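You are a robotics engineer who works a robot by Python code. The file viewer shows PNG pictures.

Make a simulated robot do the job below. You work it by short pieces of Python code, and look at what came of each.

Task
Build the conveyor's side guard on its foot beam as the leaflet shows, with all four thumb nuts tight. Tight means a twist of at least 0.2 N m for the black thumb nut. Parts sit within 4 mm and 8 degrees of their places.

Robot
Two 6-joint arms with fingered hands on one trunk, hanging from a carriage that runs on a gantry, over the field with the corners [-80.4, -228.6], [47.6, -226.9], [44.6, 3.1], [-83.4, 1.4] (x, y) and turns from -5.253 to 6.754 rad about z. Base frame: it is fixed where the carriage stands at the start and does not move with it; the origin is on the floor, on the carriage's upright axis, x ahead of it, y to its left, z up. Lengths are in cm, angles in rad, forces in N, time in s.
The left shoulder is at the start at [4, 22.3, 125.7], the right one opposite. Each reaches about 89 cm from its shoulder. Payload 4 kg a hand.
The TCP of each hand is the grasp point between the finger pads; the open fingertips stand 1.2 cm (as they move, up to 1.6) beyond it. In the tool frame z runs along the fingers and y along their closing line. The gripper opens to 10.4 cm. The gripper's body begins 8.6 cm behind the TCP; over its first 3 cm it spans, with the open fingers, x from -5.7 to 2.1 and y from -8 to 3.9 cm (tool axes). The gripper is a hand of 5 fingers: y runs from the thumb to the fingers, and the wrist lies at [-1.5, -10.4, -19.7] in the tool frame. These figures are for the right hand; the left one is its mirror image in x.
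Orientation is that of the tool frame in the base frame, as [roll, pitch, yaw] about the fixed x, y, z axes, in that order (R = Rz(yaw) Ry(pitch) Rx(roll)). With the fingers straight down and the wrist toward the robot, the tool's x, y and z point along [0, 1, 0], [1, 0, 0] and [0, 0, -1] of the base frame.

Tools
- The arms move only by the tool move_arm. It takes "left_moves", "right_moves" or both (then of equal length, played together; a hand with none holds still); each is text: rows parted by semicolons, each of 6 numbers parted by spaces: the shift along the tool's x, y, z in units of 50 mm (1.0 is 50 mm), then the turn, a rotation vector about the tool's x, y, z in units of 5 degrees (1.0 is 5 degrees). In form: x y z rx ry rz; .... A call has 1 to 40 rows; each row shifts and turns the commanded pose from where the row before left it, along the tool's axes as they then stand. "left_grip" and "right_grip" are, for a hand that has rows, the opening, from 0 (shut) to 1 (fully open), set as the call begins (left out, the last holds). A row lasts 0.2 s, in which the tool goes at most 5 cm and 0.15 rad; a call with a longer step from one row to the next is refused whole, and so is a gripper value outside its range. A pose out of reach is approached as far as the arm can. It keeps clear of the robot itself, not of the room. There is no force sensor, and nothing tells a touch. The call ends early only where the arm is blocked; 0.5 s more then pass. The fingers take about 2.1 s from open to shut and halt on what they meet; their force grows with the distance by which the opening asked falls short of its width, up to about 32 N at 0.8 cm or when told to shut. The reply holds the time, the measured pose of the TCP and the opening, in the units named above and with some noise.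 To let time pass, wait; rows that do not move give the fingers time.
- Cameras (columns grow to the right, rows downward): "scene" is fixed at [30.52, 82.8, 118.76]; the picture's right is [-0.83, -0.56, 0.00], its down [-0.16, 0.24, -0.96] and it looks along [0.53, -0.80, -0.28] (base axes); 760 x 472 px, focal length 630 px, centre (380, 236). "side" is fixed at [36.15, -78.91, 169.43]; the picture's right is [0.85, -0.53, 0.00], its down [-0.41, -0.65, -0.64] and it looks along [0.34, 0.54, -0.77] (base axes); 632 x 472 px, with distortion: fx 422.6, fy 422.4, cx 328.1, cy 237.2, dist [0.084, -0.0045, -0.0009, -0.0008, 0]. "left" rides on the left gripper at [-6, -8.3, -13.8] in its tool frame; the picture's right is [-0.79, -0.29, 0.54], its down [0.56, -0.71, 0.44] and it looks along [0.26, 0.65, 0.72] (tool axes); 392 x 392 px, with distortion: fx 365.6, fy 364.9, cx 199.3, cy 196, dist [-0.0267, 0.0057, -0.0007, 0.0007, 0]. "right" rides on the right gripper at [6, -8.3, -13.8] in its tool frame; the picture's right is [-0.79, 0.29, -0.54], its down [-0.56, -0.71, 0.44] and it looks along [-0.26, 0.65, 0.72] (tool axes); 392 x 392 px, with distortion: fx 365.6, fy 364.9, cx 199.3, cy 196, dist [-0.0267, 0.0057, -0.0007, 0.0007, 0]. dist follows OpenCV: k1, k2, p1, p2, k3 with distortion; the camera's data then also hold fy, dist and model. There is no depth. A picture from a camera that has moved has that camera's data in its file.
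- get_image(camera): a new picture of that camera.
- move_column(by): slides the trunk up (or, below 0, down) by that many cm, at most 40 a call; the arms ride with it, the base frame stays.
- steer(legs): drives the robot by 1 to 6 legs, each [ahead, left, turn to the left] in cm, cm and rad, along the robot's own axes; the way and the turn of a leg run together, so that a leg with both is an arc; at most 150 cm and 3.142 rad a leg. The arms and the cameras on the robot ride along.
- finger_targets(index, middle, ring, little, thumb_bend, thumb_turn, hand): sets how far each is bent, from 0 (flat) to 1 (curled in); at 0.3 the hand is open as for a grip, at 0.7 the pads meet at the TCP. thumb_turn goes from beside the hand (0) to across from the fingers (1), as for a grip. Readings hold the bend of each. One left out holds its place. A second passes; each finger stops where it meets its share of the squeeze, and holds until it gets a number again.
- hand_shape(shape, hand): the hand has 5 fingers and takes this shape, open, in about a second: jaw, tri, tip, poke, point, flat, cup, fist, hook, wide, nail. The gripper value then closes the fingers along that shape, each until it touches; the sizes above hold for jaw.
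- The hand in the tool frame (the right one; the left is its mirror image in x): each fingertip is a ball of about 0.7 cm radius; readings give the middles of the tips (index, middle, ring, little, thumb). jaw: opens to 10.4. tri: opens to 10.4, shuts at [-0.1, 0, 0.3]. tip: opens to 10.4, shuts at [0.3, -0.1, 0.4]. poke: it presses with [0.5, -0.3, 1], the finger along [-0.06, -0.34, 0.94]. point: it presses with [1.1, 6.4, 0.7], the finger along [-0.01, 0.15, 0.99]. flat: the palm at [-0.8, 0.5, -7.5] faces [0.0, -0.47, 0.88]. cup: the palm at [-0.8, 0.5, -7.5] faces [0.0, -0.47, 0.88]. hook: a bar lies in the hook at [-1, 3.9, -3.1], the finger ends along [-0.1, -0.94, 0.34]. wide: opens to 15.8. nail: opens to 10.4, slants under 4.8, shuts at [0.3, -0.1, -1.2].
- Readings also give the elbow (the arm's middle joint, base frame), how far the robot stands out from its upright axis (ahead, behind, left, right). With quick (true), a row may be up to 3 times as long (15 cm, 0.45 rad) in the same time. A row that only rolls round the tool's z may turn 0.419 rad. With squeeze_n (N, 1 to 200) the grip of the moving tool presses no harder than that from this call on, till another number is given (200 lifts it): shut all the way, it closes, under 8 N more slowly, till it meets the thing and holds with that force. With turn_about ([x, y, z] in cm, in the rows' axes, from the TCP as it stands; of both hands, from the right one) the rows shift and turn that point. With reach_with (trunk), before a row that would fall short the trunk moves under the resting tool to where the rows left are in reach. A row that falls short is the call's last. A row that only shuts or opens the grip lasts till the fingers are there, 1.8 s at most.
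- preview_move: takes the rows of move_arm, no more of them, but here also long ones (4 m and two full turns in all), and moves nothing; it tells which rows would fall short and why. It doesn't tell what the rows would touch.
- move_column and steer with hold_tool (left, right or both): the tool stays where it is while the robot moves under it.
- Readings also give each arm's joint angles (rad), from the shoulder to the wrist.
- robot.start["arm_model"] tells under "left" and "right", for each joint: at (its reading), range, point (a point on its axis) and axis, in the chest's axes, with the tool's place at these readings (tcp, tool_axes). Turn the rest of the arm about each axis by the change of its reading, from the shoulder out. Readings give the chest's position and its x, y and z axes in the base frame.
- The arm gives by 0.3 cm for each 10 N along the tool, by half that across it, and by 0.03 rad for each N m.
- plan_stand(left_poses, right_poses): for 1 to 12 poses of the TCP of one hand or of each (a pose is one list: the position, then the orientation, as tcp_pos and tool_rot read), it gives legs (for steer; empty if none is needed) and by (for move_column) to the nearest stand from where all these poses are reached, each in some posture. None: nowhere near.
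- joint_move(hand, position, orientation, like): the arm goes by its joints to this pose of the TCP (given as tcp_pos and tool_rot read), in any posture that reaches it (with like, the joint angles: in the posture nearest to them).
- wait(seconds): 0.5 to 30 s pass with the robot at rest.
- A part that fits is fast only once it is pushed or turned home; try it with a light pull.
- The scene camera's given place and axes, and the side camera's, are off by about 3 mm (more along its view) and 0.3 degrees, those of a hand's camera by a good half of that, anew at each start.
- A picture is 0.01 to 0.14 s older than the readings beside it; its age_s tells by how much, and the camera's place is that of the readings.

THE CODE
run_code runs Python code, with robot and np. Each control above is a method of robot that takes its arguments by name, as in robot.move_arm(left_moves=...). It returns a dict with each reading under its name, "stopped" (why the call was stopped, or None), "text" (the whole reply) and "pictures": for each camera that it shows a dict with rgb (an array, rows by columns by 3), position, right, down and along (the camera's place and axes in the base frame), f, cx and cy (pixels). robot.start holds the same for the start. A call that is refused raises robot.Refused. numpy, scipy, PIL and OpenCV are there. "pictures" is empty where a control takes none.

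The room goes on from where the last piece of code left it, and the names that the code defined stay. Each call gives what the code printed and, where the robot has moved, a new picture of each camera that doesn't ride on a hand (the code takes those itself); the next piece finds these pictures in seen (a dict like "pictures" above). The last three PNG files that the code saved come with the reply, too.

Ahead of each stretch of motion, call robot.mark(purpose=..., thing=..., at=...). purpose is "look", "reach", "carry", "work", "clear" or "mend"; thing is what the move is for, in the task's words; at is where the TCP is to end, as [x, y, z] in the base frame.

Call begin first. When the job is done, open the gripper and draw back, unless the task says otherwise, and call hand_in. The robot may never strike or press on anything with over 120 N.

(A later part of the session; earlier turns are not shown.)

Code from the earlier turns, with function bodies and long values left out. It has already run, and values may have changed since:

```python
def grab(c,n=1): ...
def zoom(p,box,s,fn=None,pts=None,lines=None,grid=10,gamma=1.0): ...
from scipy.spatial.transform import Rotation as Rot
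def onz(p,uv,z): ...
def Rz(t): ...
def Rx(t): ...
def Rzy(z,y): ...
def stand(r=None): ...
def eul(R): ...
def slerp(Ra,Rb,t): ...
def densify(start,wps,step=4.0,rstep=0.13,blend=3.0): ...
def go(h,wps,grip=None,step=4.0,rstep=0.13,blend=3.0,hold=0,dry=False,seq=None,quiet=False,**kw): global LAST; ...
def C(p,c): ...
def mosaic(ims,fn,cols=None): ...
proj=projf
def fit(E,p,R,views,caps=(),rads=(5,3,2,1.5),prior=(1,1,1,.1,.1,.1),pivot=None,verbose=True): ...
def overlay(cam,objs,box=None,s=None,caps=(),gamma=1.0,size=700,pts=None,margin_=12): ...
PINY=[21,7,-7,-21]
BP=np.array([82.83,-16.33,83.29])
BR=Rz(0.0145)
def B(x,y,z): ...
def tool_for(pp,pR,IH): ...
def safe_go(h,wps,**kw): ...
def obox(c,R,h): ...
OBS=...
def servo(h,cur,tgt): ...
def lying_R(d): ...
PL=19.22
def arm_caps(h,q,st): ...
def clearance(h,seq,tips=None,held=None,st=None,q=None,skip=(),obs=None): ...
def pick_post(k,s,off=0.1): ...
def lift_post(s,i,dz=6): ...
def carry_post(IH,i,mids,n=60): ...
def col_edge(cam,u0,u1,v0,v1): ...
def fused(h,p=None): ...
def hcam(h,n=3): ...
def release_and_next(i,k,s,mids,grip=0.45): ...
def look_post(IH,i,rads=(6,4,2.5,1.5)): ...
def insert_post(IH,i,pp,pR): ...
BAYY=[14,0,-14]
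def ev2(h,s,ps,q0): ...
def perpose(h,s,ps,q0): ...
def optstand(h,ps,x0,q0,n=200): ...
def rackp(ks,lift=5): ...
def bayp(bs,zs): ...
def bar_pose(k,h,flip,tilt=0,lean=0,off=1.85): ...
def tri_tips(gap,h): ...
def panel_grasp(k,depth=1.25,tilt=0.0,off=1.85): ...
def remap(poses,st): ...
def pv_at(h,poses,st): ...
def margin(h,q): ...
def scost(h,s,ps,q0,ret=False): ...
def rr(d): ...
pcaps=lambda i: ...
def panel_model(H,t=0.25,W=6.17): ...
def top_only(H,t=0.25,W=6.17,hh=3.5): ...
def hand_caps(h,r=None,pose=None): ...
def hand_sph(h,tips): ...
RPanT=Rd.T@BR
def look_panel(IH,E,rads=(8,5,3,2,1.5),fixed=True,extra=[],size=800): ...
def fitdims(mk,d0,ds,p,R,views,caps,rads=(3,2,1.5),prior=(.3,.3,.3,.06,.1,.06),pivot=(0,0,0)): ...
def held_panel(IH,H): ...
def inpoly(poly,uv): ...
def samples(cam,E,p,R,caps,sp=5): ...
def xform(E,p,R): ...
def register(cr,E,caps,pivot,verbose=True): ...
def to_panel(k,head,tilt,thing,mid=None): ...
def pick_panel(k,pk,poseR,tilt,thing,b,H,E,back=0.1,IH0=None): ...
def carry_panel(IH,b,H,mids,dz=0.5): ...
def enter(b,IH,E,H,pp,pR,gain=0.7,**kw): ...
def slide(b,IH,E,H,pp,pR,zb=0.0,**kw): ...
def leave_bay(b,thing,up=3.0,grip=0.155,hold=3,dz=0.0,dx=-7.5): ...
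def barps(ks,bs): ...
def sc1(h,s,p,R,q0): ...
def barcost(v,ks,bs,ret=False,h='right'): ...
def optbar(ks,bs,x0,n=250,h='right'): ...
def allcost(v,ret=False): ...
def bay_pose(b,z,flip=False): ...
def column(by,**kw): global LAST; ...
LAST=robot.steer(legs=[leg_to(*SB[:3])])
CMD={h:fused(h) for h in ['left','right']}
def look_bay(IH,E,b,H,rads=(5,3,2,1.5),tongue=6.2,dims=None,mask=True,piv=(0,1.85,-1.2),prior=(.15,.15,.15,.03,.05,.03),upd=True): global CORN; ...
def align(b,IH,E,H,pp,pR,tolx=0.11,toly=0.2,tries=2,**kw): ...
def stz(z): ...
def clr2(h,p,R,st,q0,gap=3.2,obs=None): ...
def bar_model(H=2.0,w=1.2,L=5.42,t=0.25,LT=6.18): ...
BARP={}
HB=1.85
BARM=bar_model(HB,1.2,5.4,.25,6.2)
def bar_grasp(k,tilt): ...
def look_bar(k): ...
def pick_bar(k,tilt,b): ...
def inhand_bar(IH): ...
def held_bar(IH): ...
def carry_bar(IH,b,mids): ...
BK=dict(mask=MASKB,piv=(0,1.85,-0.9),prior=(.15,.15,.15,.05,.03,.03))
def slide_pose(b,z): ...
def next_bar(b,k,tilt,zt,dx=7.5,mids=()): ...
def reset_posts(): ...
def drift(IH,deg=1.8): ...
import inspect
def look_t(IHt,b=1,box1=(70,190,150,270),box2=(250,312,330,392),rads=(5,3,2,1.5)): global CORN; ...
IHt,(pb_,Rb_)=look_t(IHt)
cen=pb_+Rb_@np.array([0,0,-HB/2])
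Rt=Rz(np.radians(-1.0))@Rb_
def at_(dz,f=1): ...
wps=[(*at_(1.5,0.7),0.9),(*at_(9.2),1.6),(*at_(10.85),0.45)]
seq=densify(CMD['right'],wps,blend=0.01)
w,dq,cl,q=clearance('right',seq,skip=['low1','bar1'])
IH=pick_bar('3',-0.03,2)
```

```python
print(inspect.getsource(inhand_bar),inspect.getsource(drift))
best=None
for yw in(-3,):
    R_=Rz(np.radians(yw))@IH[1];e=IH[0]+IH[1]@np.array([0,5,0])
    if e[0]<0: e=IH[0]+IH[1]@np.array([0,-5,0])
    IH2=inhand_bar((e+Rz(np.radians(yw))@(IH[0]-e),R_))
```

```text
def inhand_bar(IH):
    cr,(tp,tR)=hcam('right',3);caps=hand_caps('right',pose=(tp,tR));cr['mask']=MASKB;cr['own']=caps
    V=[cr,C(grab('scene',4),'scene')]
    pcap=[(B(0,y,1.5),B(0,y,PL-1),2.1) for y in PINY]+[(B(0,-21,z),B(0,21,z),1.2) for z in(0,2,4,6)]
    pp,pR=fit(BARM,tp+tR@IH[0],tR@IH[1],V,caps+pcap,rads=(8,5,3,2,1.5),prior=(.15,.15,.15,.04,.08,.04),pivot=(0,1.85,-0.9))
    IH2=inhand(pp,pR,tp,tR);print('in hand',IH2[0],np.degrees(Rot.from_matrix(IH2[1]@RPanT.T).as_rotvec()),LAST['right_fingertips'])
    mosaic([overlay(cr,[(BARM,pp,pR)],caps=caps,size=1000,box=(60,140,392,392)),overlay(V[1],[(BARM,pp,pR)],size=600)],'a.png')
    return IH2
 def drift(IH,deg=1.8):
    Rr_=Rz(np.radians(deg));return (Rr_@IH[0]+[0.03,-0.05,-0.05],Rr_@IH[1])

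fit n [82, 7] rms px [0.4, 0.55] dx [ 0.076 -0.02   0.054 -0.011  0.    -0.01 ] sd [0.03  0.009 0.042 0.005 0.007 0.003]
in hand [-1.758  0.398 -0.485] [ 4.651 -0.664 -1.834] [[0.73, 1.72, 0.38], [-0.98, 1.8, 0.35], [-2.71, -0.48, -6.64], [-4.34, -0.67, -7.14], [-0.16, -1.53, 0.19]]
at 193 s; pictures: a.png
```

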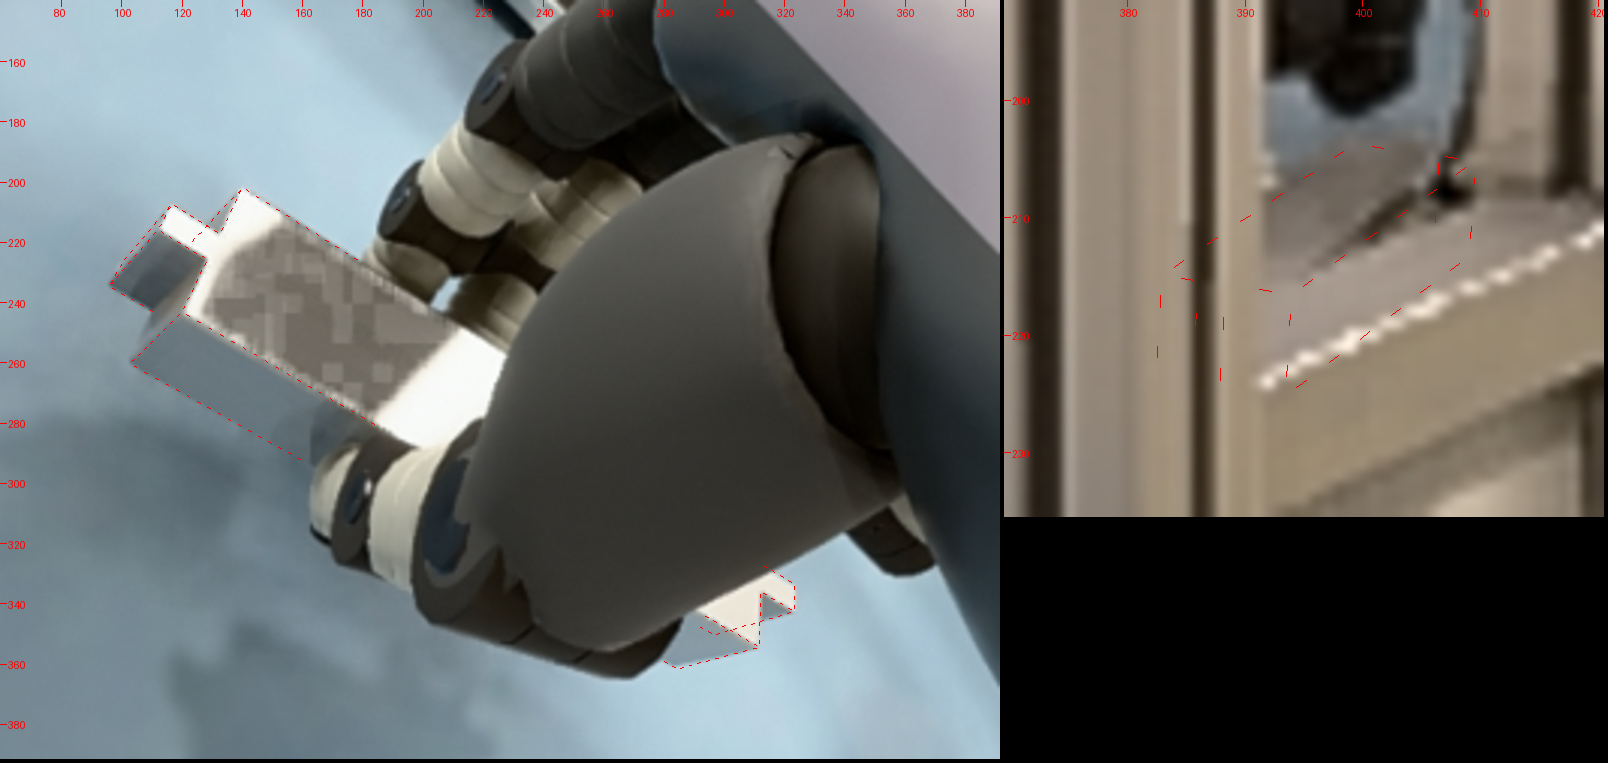

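```python
IH=IH2
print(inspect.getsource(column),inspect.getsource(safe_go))
IHd=drift(IH,2.8)
th,Rh=tool_for(*bay_pose(2,PL+HB+0.55),IHd)
for z in (160,161.5,162.3):
    print(z,clearance('right',[(th+[4.5,0,3.4],Rh),(th+[0,0,2.9],Rh),(th,Rh)],st=stz(z),held=held_bar(IHd)))
```

```text
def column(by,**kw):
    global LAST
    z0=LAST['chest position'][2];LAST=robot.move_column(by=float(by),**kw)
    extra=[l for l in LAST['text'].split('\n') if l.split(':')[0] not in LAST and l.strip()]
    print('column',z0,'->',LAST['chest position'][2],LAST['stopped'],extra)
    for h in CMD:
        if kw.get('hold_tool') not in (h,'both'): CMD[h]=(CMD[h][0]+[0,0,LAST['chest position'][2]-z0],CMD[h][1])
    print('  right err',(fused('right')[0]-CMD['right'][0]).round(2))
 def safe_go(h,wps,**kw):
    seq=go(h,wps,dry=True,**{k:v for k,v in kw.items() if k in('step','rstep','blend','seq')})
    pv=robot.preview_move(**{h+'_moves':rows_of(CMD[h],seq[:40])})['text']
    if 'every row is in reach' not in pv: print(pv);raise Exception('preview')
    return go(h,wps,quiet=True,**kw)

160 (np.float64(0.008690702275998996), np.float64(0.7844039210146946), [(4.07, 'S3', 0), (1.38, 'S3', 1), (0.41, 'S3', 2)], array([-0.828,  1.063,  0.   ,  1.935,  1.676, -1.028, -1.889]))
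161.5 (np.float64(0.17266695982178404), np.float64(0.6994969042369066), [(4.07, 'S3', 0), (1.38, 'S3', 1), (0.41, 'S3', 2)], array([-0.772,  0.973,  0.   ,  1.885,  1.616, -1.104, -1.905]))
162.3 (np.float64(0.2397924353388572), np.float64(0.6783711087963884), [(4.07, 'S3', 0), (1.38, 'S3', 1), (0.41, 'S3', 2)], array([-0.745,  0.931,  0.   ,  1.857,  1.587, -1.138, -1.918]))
at 193 s; pictures: none, as the robot has not moved
```

```python
robot.mark(purpose='carry',thing='cross bar',at=B(0,BAYY[2]-1.85,8.6).tolist())
column(162.2-LAST['chest position'][2])
carry_bar(IHd,2,[[94.5,-31,105.0,.5]])
IH,(pp,pR),(tp,tR),V=look_bay(IHd,BARM,2,HB,rads=(8,5,3,2,1.5),**BK)
```

```text
column 145.99 -> 162.0 None []
  right err [0.12 0.22 0.06]
0.25094484154848984 0.2378237456051755 [(7.68, 'P2', 1), (5.57, 'P2', 2), (3.97, 'S2', 3), (2.29, 'S3', 4), (1.17, 'S3', 5), (0.51, 'S3', 6), (0.41, 'S3', 7), (0.41, 'S3', 8)] (2.29, 'S3', 4)
check right rows 9 margin 0.29 err 0.00 maxdq 0.24 elbow z 142 qend [-0.75  0.94  0.    1.87  1.59 -1.13 -1.91]
right t 197.8 at [ 83.41 -32.12 104.45] err [ 0.09 -0.01  0.08] rot err [-0.005  0.002 -0.001] gap 0.0 bend [0.7, 0.72, 1.0, 1.0, 0.7, 1.0] chest z 162.0
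fit n [159] rms px [0.22] dx [-0.143  0.097  0.008  0.004 -0.004  0.002] sd [0.009 0.005 0.018 0.001 0.002 0.001]
 post 2 top moved [0.008 0.009 0.   ] yaw -0.3
 post 3 top moved [-0.005 -0.006 -0.004] yaw 0.3
fit n [32, 7, 14] rms px [0.44, 0.35, 0.43] dx [ 0.005 -0.1   -0.051 -0.015 -0.015 -0.013] sd [0.033 0.02  0.042 0.007 0.014 0.005]
in hand [-1.659  0.241 -0.456] [5.477 0.309 1.748]
+y lower corner rel slot [ 0.351 -0.177  0.395]
-y lower corner rel slot [ 0.193 -0.157  0.689]
tilt [-1.336 -0.518 -0.786]
at 198 s; pictures: scene, side, a.png
```

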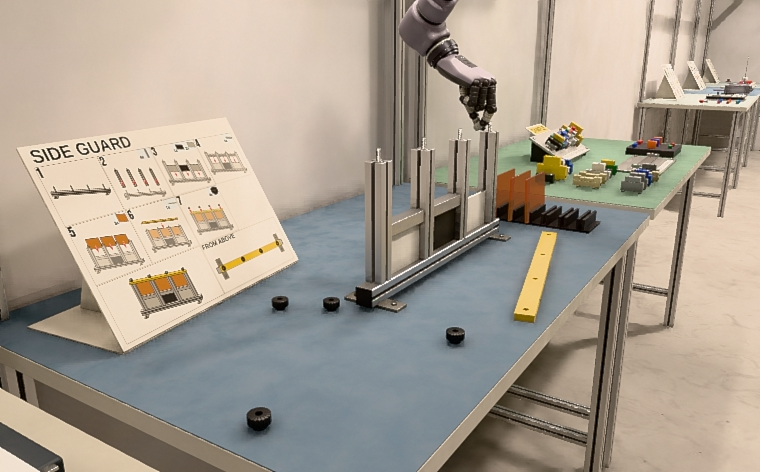

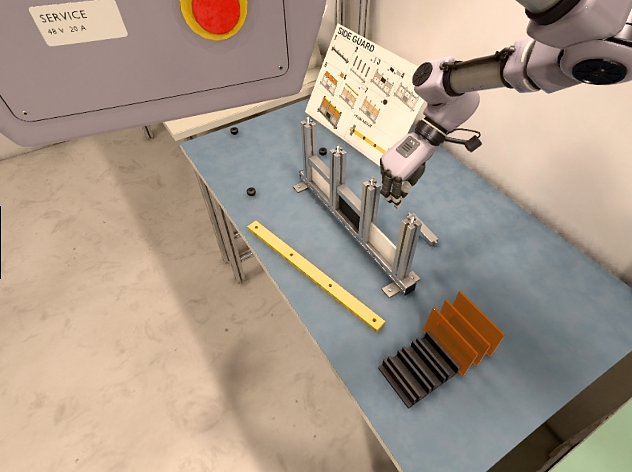

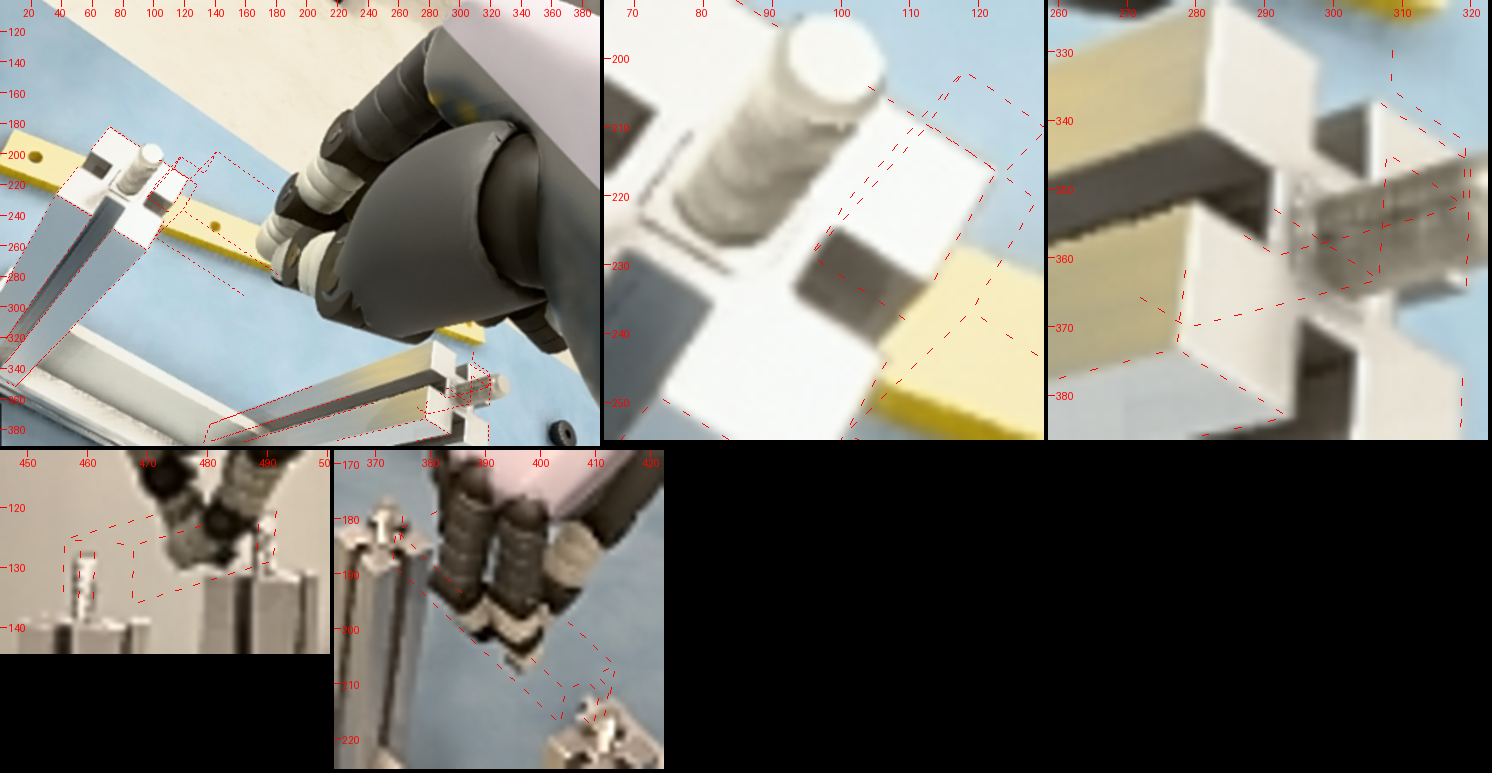

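```python
sc=C(grab('scene',8),'scene');sd=C(grab('side',8),'side')
mosaic([zoom(sd,(395,195,455,260),14,None,grid=10),zoom(sc,(360,170,450,250),10,None,grid=10)],'a.png',2)
print(proj(sd,BARP['3'][0]),proj(sc,BARP['3'][0]))
```

```text
[[423.54  226.248]] [[395.352 227.977]]
at 198 s; pictures: a.png
```

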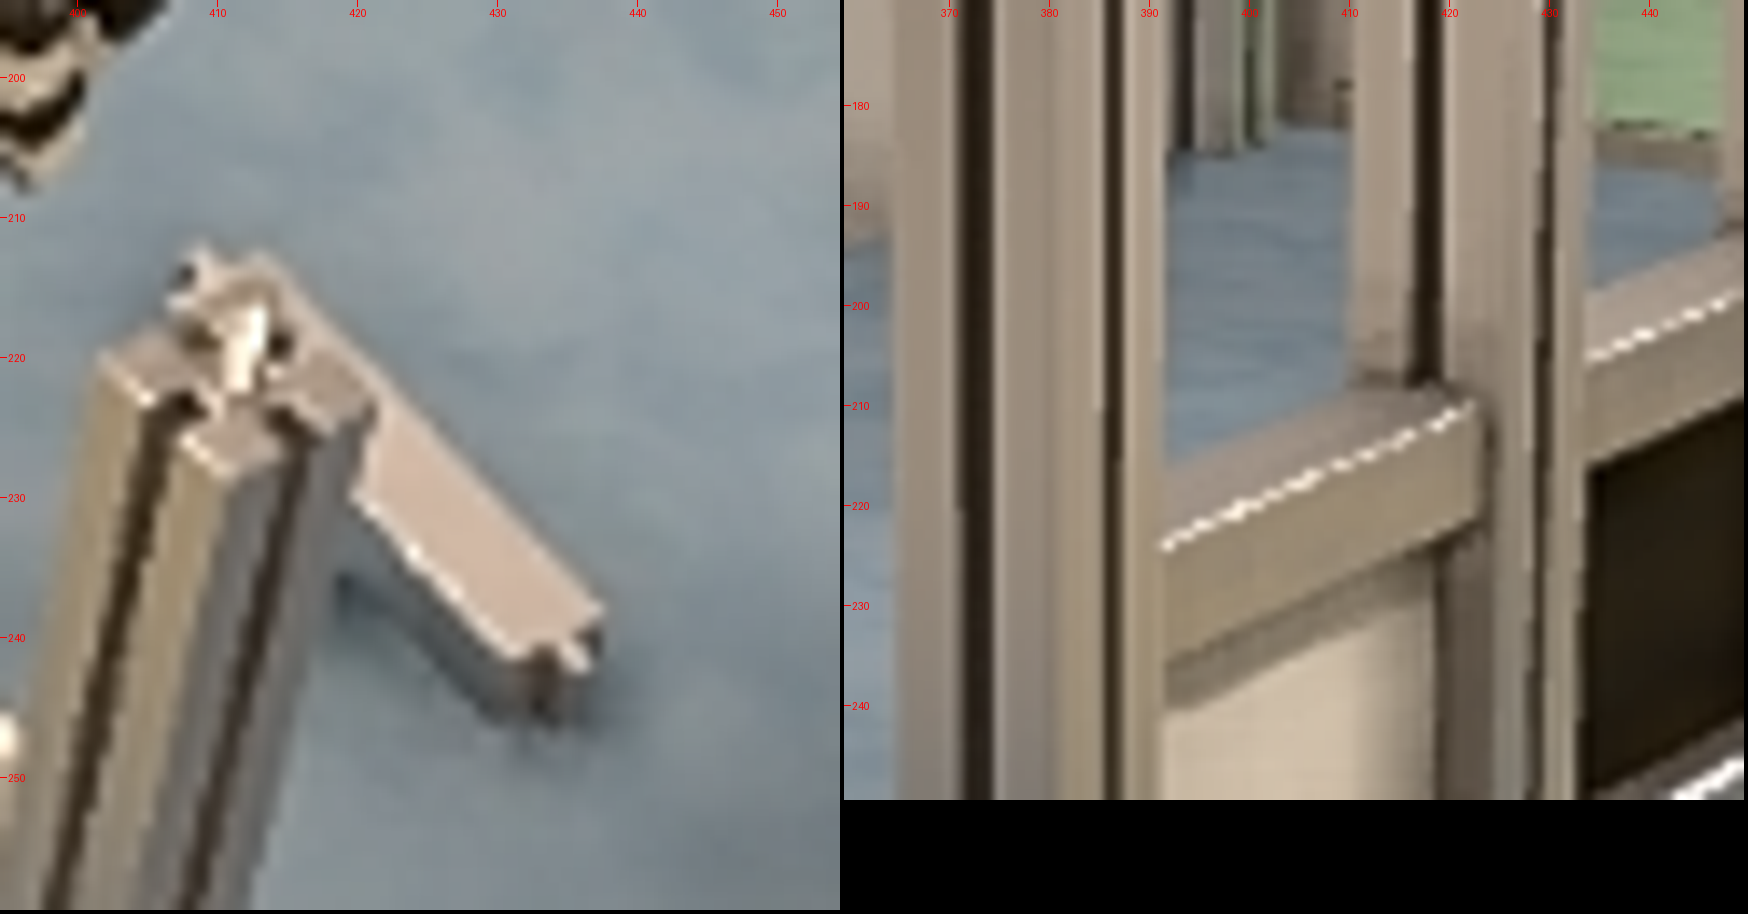

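```python
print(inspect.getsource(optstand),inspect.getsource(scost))
e1=onz(sd,(436,242),81.7);e2=onz(sd,(408.7,212.6),81.7);print(e1,e2,np.linalg.norm(e1-e2))
d=e2-e1;yw=np.arctan2(-d[0],d[1])
pc3=[(B(0,PINY[3],1.5),B(0,PINY[3],PL),2.3),(B(0,PINY[3],PL),B(0,PINY[3],PL+2.3),.7)]
p,R=fit(BARM,(e1+e2)/2,Rz(yw),[sd],pc3,rads=(3,2,1.5),prior=(.4,.4,.03,.003,.003,.05));print(p,eul(R))
BARP['3']=(p,R);overlay(sd,[(BARM,p,R)],caps=pc3,size=700).save('a.png')
OBS['b3']=obox(p-[0,0,.93],R,(1.2,6.2,.93))
```

```text
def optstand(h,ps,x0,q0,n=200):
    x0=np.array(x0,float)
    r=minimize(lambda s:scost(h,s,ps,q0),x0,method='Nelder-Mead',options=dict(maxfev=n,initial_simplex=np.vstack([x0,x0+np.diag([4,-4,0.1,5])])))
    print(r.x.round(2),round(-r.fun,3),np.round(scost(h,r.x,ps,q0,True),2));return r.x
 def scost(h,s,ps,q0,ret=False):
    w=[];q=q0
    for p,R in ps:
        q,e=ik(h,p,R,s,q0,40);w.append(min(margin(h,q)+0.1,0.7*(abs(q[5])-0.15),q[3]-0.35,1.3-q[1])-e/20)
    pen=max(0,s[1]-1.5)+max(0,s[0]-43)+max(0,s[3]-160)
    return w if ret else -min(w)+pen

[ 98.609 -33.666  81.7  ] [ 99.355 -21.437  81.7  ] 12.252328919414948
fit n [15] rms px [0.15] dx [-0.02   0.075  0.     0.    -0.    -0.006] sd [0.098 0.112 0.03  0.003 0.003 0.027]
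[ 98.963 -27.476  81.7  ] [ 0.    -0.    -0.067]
at 198 s; pictures: a.png
```

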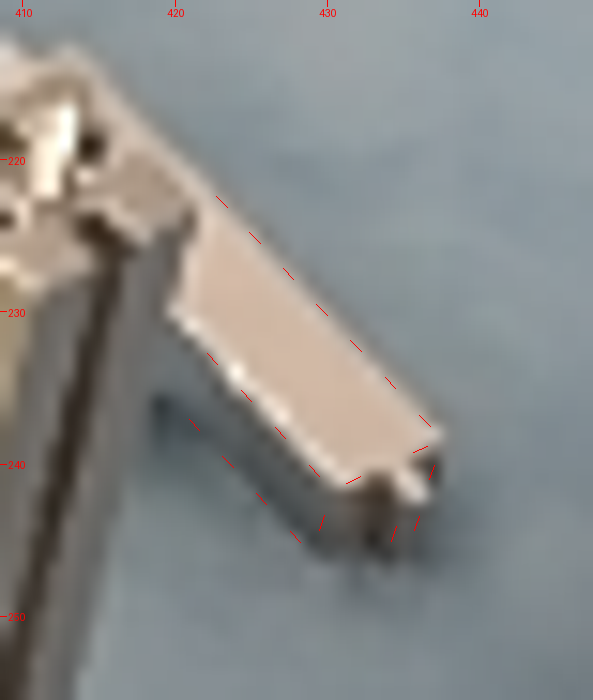

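```python
def bar_grasp(k,tilt,off=1.85,zt=80.87):
    p,R=BARP[k];Rg_=Rz(eul(R)[2]+np.pi)@Rzy([0,0,-1],[1,0,0]);Rt=Rg_@Rx(tilt)
    return np.r_[p[:2],zt]+Rg_[:,0]*off-Rt[:,2]*0.35,Rt
tipsB=[[0.73, 1.72, 0.38], [-0.98, 1.8, 0.35], [-2.71, -0.48, -6.64], [-4.34, -0.67, -7.14], [-0.16, -1.53, 0.19]]
qn=np.array(LAST['right_joint angles'])
for off in (1.85,1.5,1.2,0.9,0.6):
    IHo=(np.array([-off,0,-0.65]),Rx(0.06)@RPanT)
    ps=[tool_for(*slide_pose(2,HB+z),IHo) for z in (19.8,16,13,10,7.15)]
    print(off,clearance('right',ps,tips=tipsB,skip=['low2'])[:3])
IHo=(np.array([-1.2,0,-0.65]),Rx(0.06)@RPanT)
pb,Rb=bar_grasp('3',-0.03,1.2,80.67)
hov=tool_for(*bay_pose(2,PL+HB+0.55),IHo);seat=tool_for(*slide_pose(2,HB+7.15),IHo)
ps=[(hov[0]+[0,0,2.9],hov[1]),hov,seat,(np.array([95,-30,100.]),Rb),(pb+[0,0,4],Rb),(pb,Rb)]
print(stand())
for z in (146,150,153,156,159,162): print(z,np.round(scost('right',stz(z),ps,qn,True),2))
s=optstand('right',ps,[42,-44,1.39,152],qn)
s=optstand('right',ps,[38,-40,1.2,152],qn)
```

```text
1.85 (np.float64(0.3738513668509609), np.float64(0.16739640588666638), [(2.42, 'P3', 0), (2.05, 'P3', 1), (1.54, 'P3', 2), (0.99, 'P3', 3), (0.99, 'P3', 4)])
1.5 (np.float64(0.3862916467298618), np.float64(0.16529250557877428), [(2.73, 'P3', 0), (2.4, 'P3', 1), (1.33, 'P2', 2), (0.93, 'P2', 3), (0.93, 'P2', 4)])
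1.2 (np.float64(0.39697663114761417), np.float64(0.16348488351601465), [(3.01, 'P3', 0), (2.29, 'P2', 1), (1.03, 'P2', 2), (0.63, 'P2', 3), (0.63, 'P2', 4)])
0.9 (np.float64(0.4076794330300407), np.float64(0.16167443305108853), [(3.28, 'P3', 0), (2.0, 'S2', 1), (0.73, 'P2', 2), (0.33, 'P2', 3), (0.33, 'P2', 4)])
0.6 (np.float64(0.41839783989088586), np.float64(0.1598621684757905), [(3.56, 'P3', 0), (1.7, 'S2', 1), (0.43, 'P2', 2), (0.03, 'P2', 3), (0.03, 'P2', 4)])
(43.32, -36.81, np.float64(1.389502782202595), 162.0)
146 [-0.88 -1.04  0.16 -0.78  0.42  0.54]
150 [-1.03 -0.98  0.4  -0.55  0.54  0.02]
153 [-0.97 -0.97  0.53 -0.04  0.29  0.13]
156 [-0.92 -0.15  0.63  0.17  0.07  0.09]
159 [-0.13  0.18  0.71  0.31  0.12  0.01]
162 [ 0.19  0.37  0.77  0.43  0.04 -0.07]
[ 42.36 -44.15   1.4  156.91] 0.037 [0.05 0.26 0.69 0.37 0.07 0.04]
[ 42.87 -42.55   1.07 144.6 ] 0.153 [0.27 0.22 0.17 0.15 0.32 0.15]
at 198 s; pictures: none, as the robot has not moved
```

```python
OFF=1.35;ZT=80.70
pb,Rb=bar_grasp('3',-0.03,OFF,ZT);zt=148;dzc=LAST['chest position'][2]-zt
pc,Rc=CMD['right']
seq=densify(CMD['right'],[(pc+[5,0.3,0.6],Rc,3),(pb+[0,0,3.5+dzc],Rb)],blend=3)
tipsO=[[0.86, 2.48, 0.42], [-0.97, 2.42, 0.37], [-2.66, -0.67, -5.64], [-4.16, -0.98, -6.18], [-0.04, -2.57, 0.24]]
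w,dq,cl,q=clearance('right',seq,tips=tipsO);print(w,dq,cl)
c2=[clearance('right',[(pb+[0,0,3.5+d],Rb)],tips=tipsO,st=stz(zt+d),q=q,skip=['table','b3'])[2][0] for d in np.linspace(dzc,0,4)]
c3=clearance('right',[(pb,Rb)],tips=tipsO,st=stz(zt),q=q,skip=['table','b3']);print(c2,c3[:3])
for z in(148,152,156,159,162): print(z,clearance('right',[(pb+[-0.5,0,8],Rb)],st=stz(z),q=c3[3],skip=['table','b3'])[:3])
if min(cl)[0]>0.7 and w>0.1 and c3[0]>0.1:
    robot.mark(purpose='mend',thing='cross bar',at=pb.tolist())
    safe_go('right',None,seq=seq,grip=0.34)
    column(-dzc)
    look_bar('3')
```

```text
0.41908841706630995 0.25612458350052436 [(2.7, 'P3', 0), (3.42, 'P3', 1), (5.17, 'P3', 2), (7.58, 'P2', 3), (9.99, 'P2', 4)]
[(9.99, 'P2', 0), (9.99, 'P2', 0), (9.99, 'P2', 0), (9.99, 'P2', 0)] (np.float64(0.5391893380917592), np.float64(0.28211366366864943), [(8.82, 'S3', 0)])
148 (np.float64(0.4897018354184083), np.float64(0.5393689649467779), [(10.82, 'P2', 0)])
152 (np.float64(0.580388198203422), np.float64(0.34212255742531394), [(10.82, 'P2', 0)])
156 (np.float64(0.5486409908675363), np.float64(0.047802158015067486), [(10.82, 'P2', 0)])
159 (np.float64(-0.9056301871867166), 9, [(-9, 'reach', 0)])
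162 (np.float64(-4.407594833052304), 9, [(-9, 'reach', 0)])
check right rows 5 margin 0.42 err 0.00 maxdq 0.26 elbow z 138 qend [-0.21  0.81  0.    1.07  1.54 -1.44 -2.3 ]
right t 199.3 at [ 98.93 -28.87  98.61] err [ 0.04 -0.04  0.07] rot err [-0.005  0.009 -0.001] gap 3.53 bend [0.56, 0.56, 0.95, 0.96, 0.57, 1.0] chest z 162.01
column 162.01 -> 148.21 None []
  right err [ 0.08  0.05 -0.12]
fit n [75] rms px [0.26] dx [-0.332  0.001 -0.144  0.001 -0.031  0.016] sd [0.036 0.011 0.065 0.003 0.007 0.003]
3 [ 98.63  -27.475  81.556] [ 0.003 -0.031 -0.051] was [ 98.963 -27.476  81.7  ] tool [ 0.079  0.047 -0.123]
[[0.83, 2.62, 0.39], [-0.97, 2.52, 0.35], [-2.58, -0.84, -5.47], [-4.13, -1.04, -6.15], [0.12, -2.63, 0.27]]
at 202 s; pictures: scene, side, a.png
```

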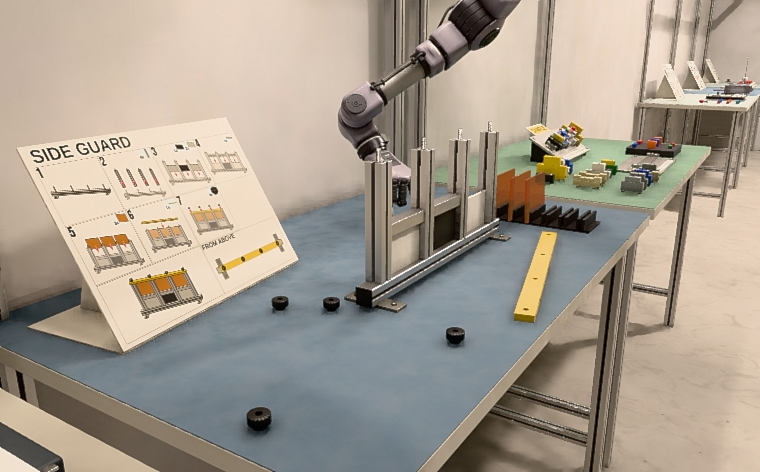

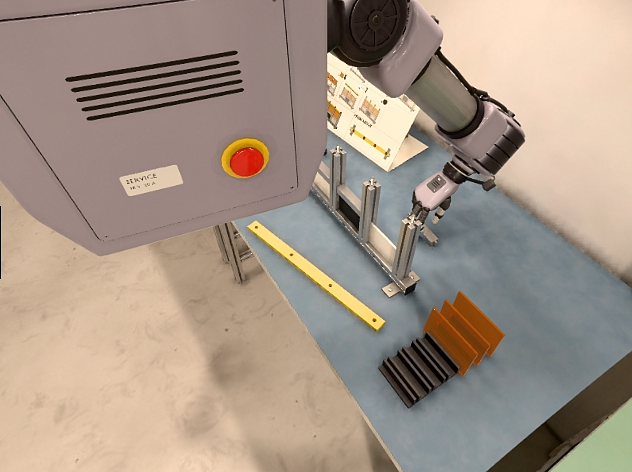

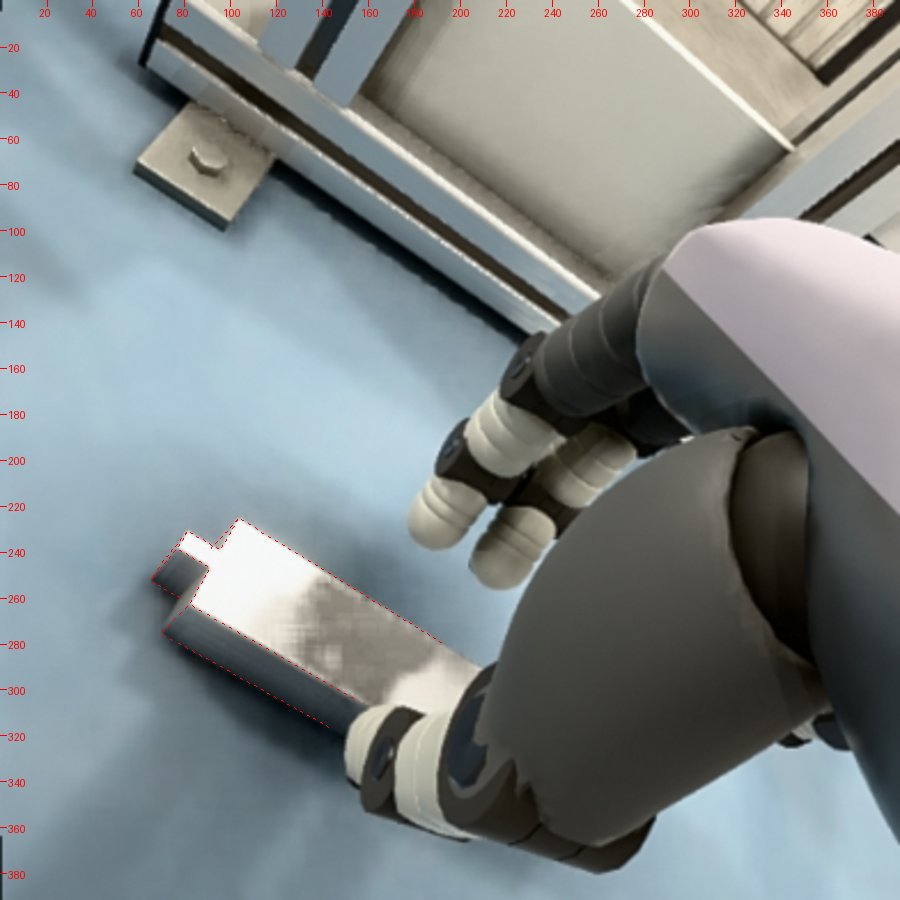

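```python
BARP['3']=(np.array([98.84,-27.475,81.7]),Rz(-0.055))
pb,Rb=bar_grasp('3',-0.03,OFF,ZT)
for zz in(93,95,97):
    print(zz,[round(float(clearance('right',[(np.r_[pb[:2],zz],Rb)],st=stz(z),skip=['table','b3'])[0]),2) for z in(148,152,156,159,162)])
go('right',[(pb+[0,0,1.5],Rb,1.2),(pb,Rb,0.8)],blend=0.01)
go('right',None,grip=0.0,hold=4,squeeze_n=16);print(LAST['right_fingertips'])
OBS.pop('b3')
robot.mark(purpose='carry',thing='cross bar',at=B(0,BAYY[2]-OFF,8.3).tolist())
go('right',[(pb+[0,0,1.6],Rb,0.8),(pb+[0,0,4],Rb,2.4)],blend=0.01)
IH=inhand_bar((np.array([-OFF,0.2,-0.65]),Rx(0.05)@RPanT))
```

```text
93 [0.32, 0.5, 0.56, 0.54, -0.11]
95 [0.21, 0.42, 0.57, 0.55, 0.54]
97 [0.07, 0.32, 0.5, 0.58, 0.54]
check right rows 4 margin 0.53 err 0.00 maxdq 0.08 elbow z 122 qend [-0.02  0.7   0.    0.76  1.39 -1.47 -2.48]
right t 202.9 at [ 99.13 -28.74  81.34] err [0.35 0.08 0.29] rot err [-0.004 -0.007 -0.004] gap 3.58 bend [0.56, 0.56, 0.95, 0.96, 0.57, 1.0] chest z 148.28
check right rows 4 margin 0.52 err 0.00 maxdq 0.02 elbow z 122 qend [-0.01  0.7   0.    0.75  1.38 -1.47 -2.48]
right t 205.2 at [ 99.39 -28.7   81.31] err [0.61 0.13 0.26] rot err [-0.002 -0.009 -0.003] gap 2.0 bend [0.64, 0.63, 1.0, 1.0, 0.62, 1.0] chest z 148.26
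[[0.78, 1.64, 0.26], [-1.01, 1.57, 0.41], [-2.66, -0.53, -6.42], [-4.3, -0.83, -7.02], [0.02, -1.75, 0.32]]
check right rows 3 margin 0.54 err 0.00 maxdq 0.17 elbow z 122 qend [-0.22  0.81  0.    1.08  1.54 -1.45 -2.3 ]
right t 206.3 at [ 98.7  -28.69  84.94] err [-0.08  0.13 -0.11] rot err [-0.003 -0.001 -0.002] gap 2.0 bend [0.63, 0.63, 1.0, 1.0, 0.62, 1.0] chest z 148.16
fit n [89, 2] rms px [0.34, 0.11] dx [-0.002 -0.077 -0.189 -0.011 -0.024 -0.015] sd [0.025 0.012 0.037 0.005 0.006 0.003]
in hand [-1.282  0.186 -0.443] [4.299 0.524 0.853] [[0.78, 1.64, 0.26], [-1.01, 1.57, 0.41], [-2.66, -0.48, -6.56], [-4.3, -0.83, -7.02], [-0.01, -1.64, 0.34]]
at 206 s; pictures: scene, side, a.png
```

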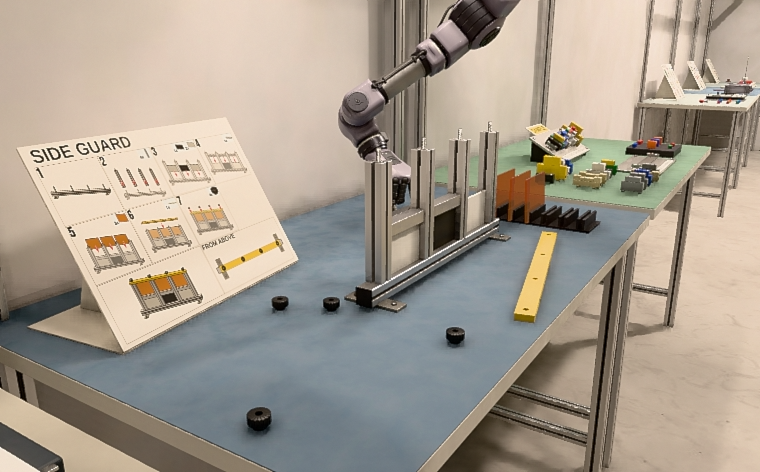

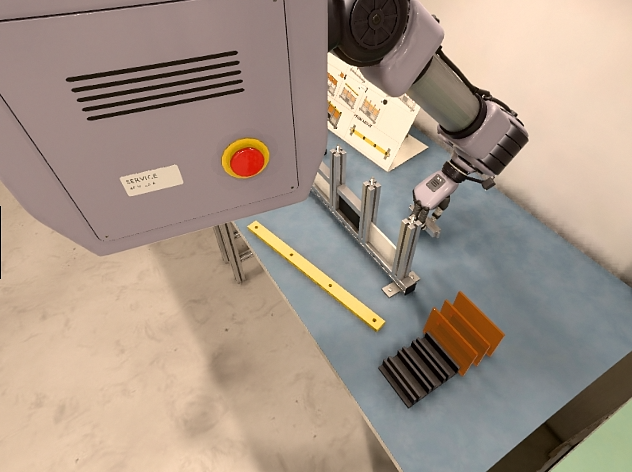

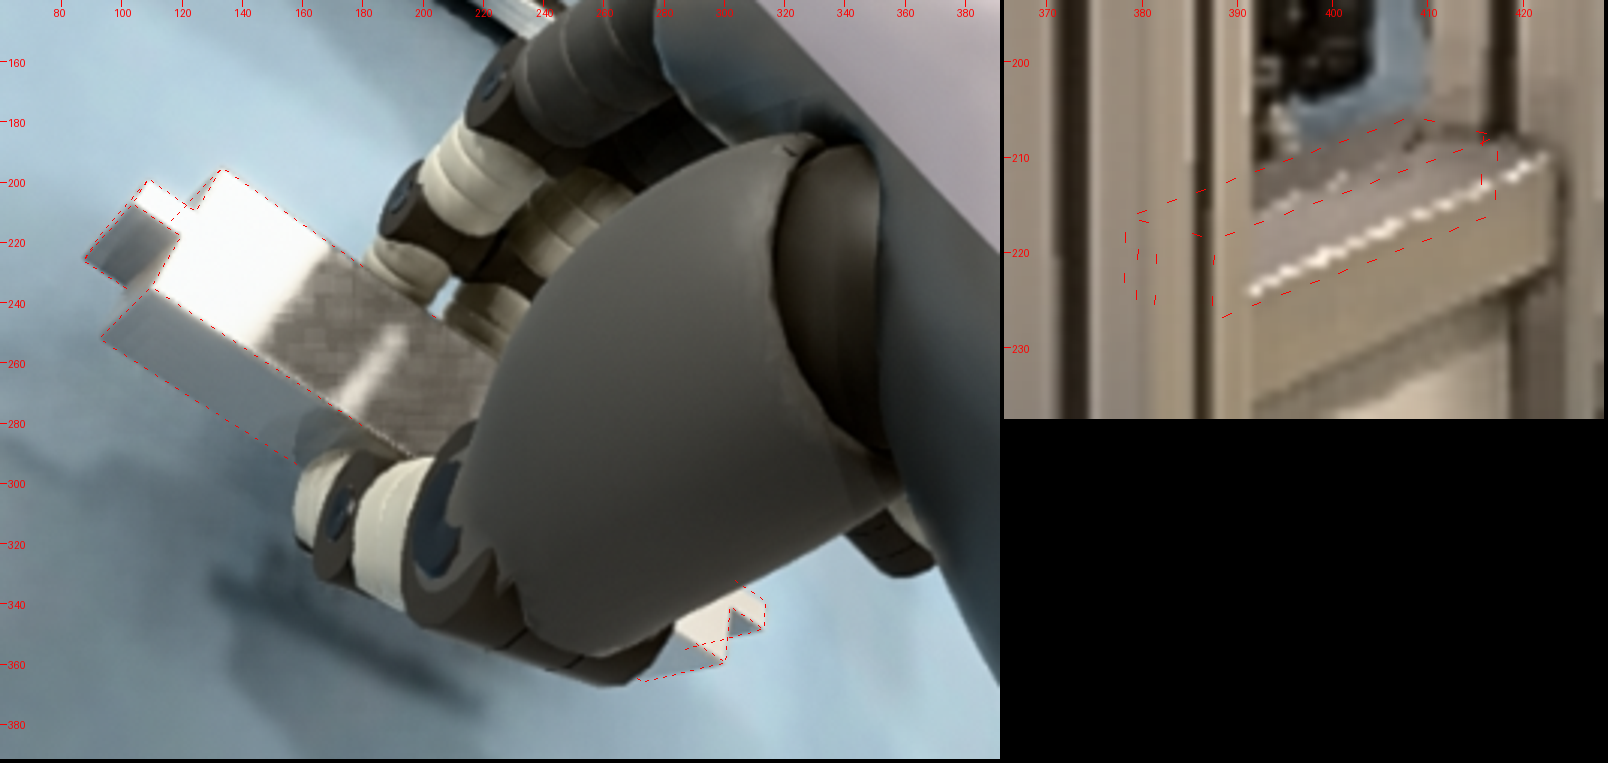

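```python
pc,Rc=CMD['right']
safe_go('right',[(np.array([98.0,-28.9,95.2]),Rc,2.2)])
print(LAST['right_fingertips'])
if LAST['right_finger_gap']>1:
    column(162-LAST['chest position'][2],hold_tool='right')
    print(LAST['right_finger_gap'],LAST['right_fingertips'])
    IH=inhand_bar(IH)
```

```text
check right rows 5 margin 0.49 err 0.00 maxdq 0.13 elbow z 126 qend [-0.66  1.25  0.    1.54  2.02 -1.15 -2.13]
right t 207.7 at [ 97.99 -28.78  95.09] err [-0.01  0.12 -0.11] rot err [-0.001  0.001 -0.005] gap 2.0 bend [0.63, 0.63, 1.0, 1.0, 0.62, 1.0] chest z 148.16
[[0.78, 1.64, 0.26], [-1.01, 1.57, 0.41], [-2.66, -0.48, -6.56], [-4.3, -0.83, -7.02], [-0.01, -1.64, 0.34]]
column 148.16 -> 162.1 None []
  right err [-0.03  0.12 -0.19]
2.06 [[0.78, 1.64, 0.26], [-1.01, 1.57, 0.41], [-2.66, -0.48, -6.56], [-4.32, -0.63, -7.03], [-0.01, -1.64, 0.34]]
fit n [94, 7] rms px [0.32, 0.31] dx [ 0.067 -0.032  0.088  0.001  0.013 -0.011] sd [0.019 0.01  0.03  0.004 0.005 0.003]
in hand [-1.254  0.089 -0.535] [3.562 0.532 1.47 ] [[0.78, 1.64, 0.26], [-1.01, 1.57, 0.41], [-2.66, -0.48, -6.56], [-4.32, -0.63, -7.03], [-0.01, -1.64, 0.34]]
at 210 s; pictures: scene, side, a.png
```

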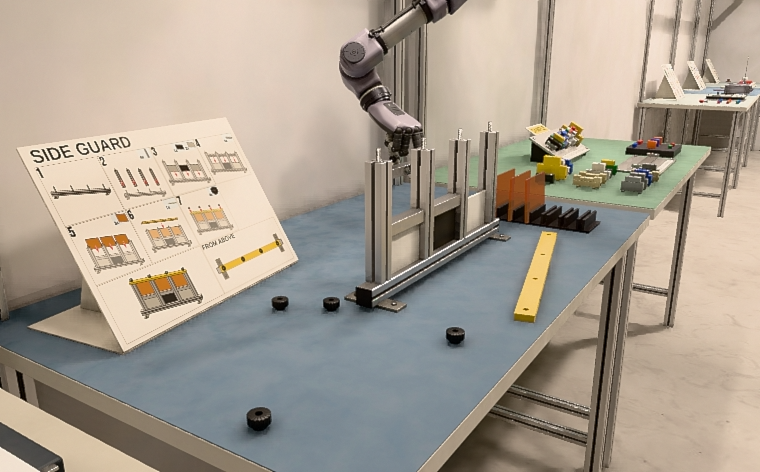

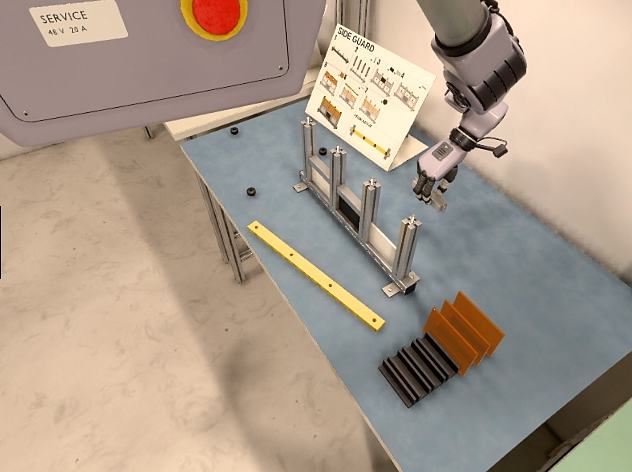

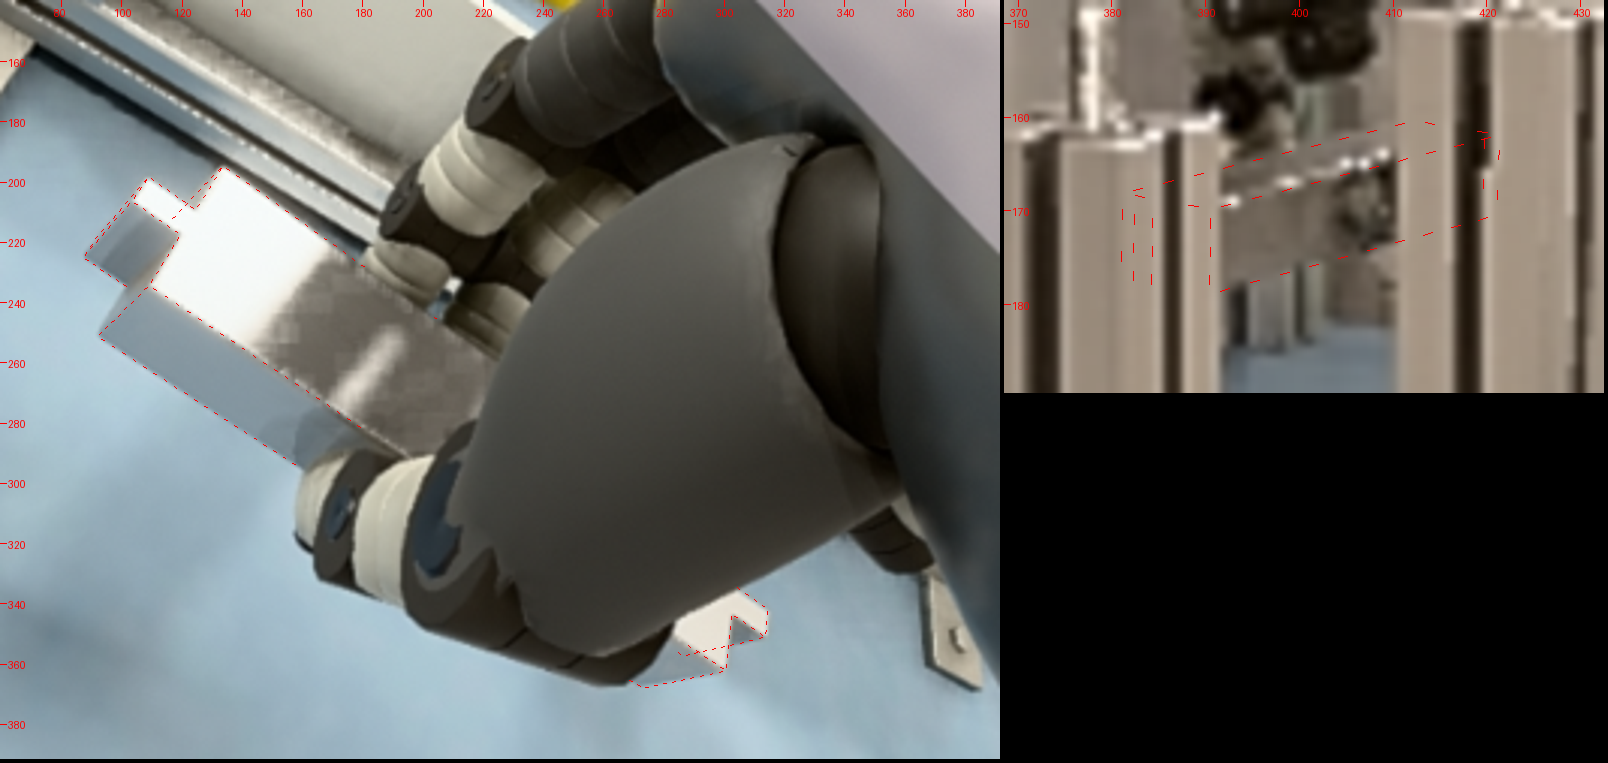

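```python
reset_posts()
def carry_bar2(IH,b,mids,h=0.85):
    th,Rh=tool_for(*bay_pose(b,PL+HB+h),IH);Ra=CMD['right'][1];th=th+[-0.2,0.12,0]
    wps=[(np.array(m[:3],float),slerp(Ra,Rh,m[3]),3) for m in mids]+[(th+[4.5,0,3.1],Rh,3),(th+[0,0,2.6],Rh,2.2),(th+[0,0,0.8],Rh,1.2),(th,Rh,0.8)]
    seq=densify(CMD['right'],wps,blend=3)
    w,dq,cl,q=clearance('right',seq,held=held_bar(IH));print(w,dq,cl[-8:],min(cl[1:-4]))
    if w<0.03 or dq>0.45 or min(cl[1:-4])[0]<0.8: raise Exception('path')
    safe_go('right',None,seq=seq)
carry_bar2(IH,2,[[94.5,-30.5,104.5,.6]])
BK['piv']=(0,1.3,-0.9)
IH,(pp,pR),(tp,tR),V=look_bay(IH,BARM,2,HB,rads=(6,4,2.5,1.5),**BK)
```

```text
0.26007220508187867 0.2741275590373975 [(7.19, 'P3', 3), (5.67, 'P3', 4), (4.23, 'S2', 5), (2.79, 'S2', 6), (1.45, 'S2', 7), (0.74, 'S2', 8), (0.37, 'S2', 9), (0.37, 'S2', 10)] (2.79, 'S2', 6)
check right rows 11 margin 0.29 err 0.00 maxdq 0.27 elbow z 138 qend [-0.76  0.94  0.    1.9   1.56 -1.11 -1.89]
right t 212.9 at [ 82.92 -31.49 104.65] err [-0.03  0.01 -0.01] rot err [-0.002  0.003 -0.003] gap 2.08 bend [0.64, 0.64, 1.0, 1.0, 0.62, 1.0] chest z 162.08
fit n [138] rms px [0.3] dx [-0.136  0.084 -0.004  0.003 -0.005  0.003] sd [0.009 0.006 0.019 0.001 0.002 0.001]
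 post 2 top moved [-0.004  0.002 -0.001] yaw 0.2
 post 3 top moved [-0.006 -0.007 -0.002] yaw 0.7
fit n [90, 15, 22] rms px [0.33, 0.29, 0.25] dx [0.04  0.015 0.042 0.    0.009 0.012] sd [0.013 0.007 0.018 0.003 0.005 0.002]
in hand [-1.267  0.059 -0.579] [3.053 0.534 0.799]
+y lower corner rel slot [-0.082  0.062  0.805]
-y lower corner rel slot [0.009 0.071 0.856]
tilt [-0.231  0.988  0.351]
at 213 s; pictures: scene, side, a.png
```

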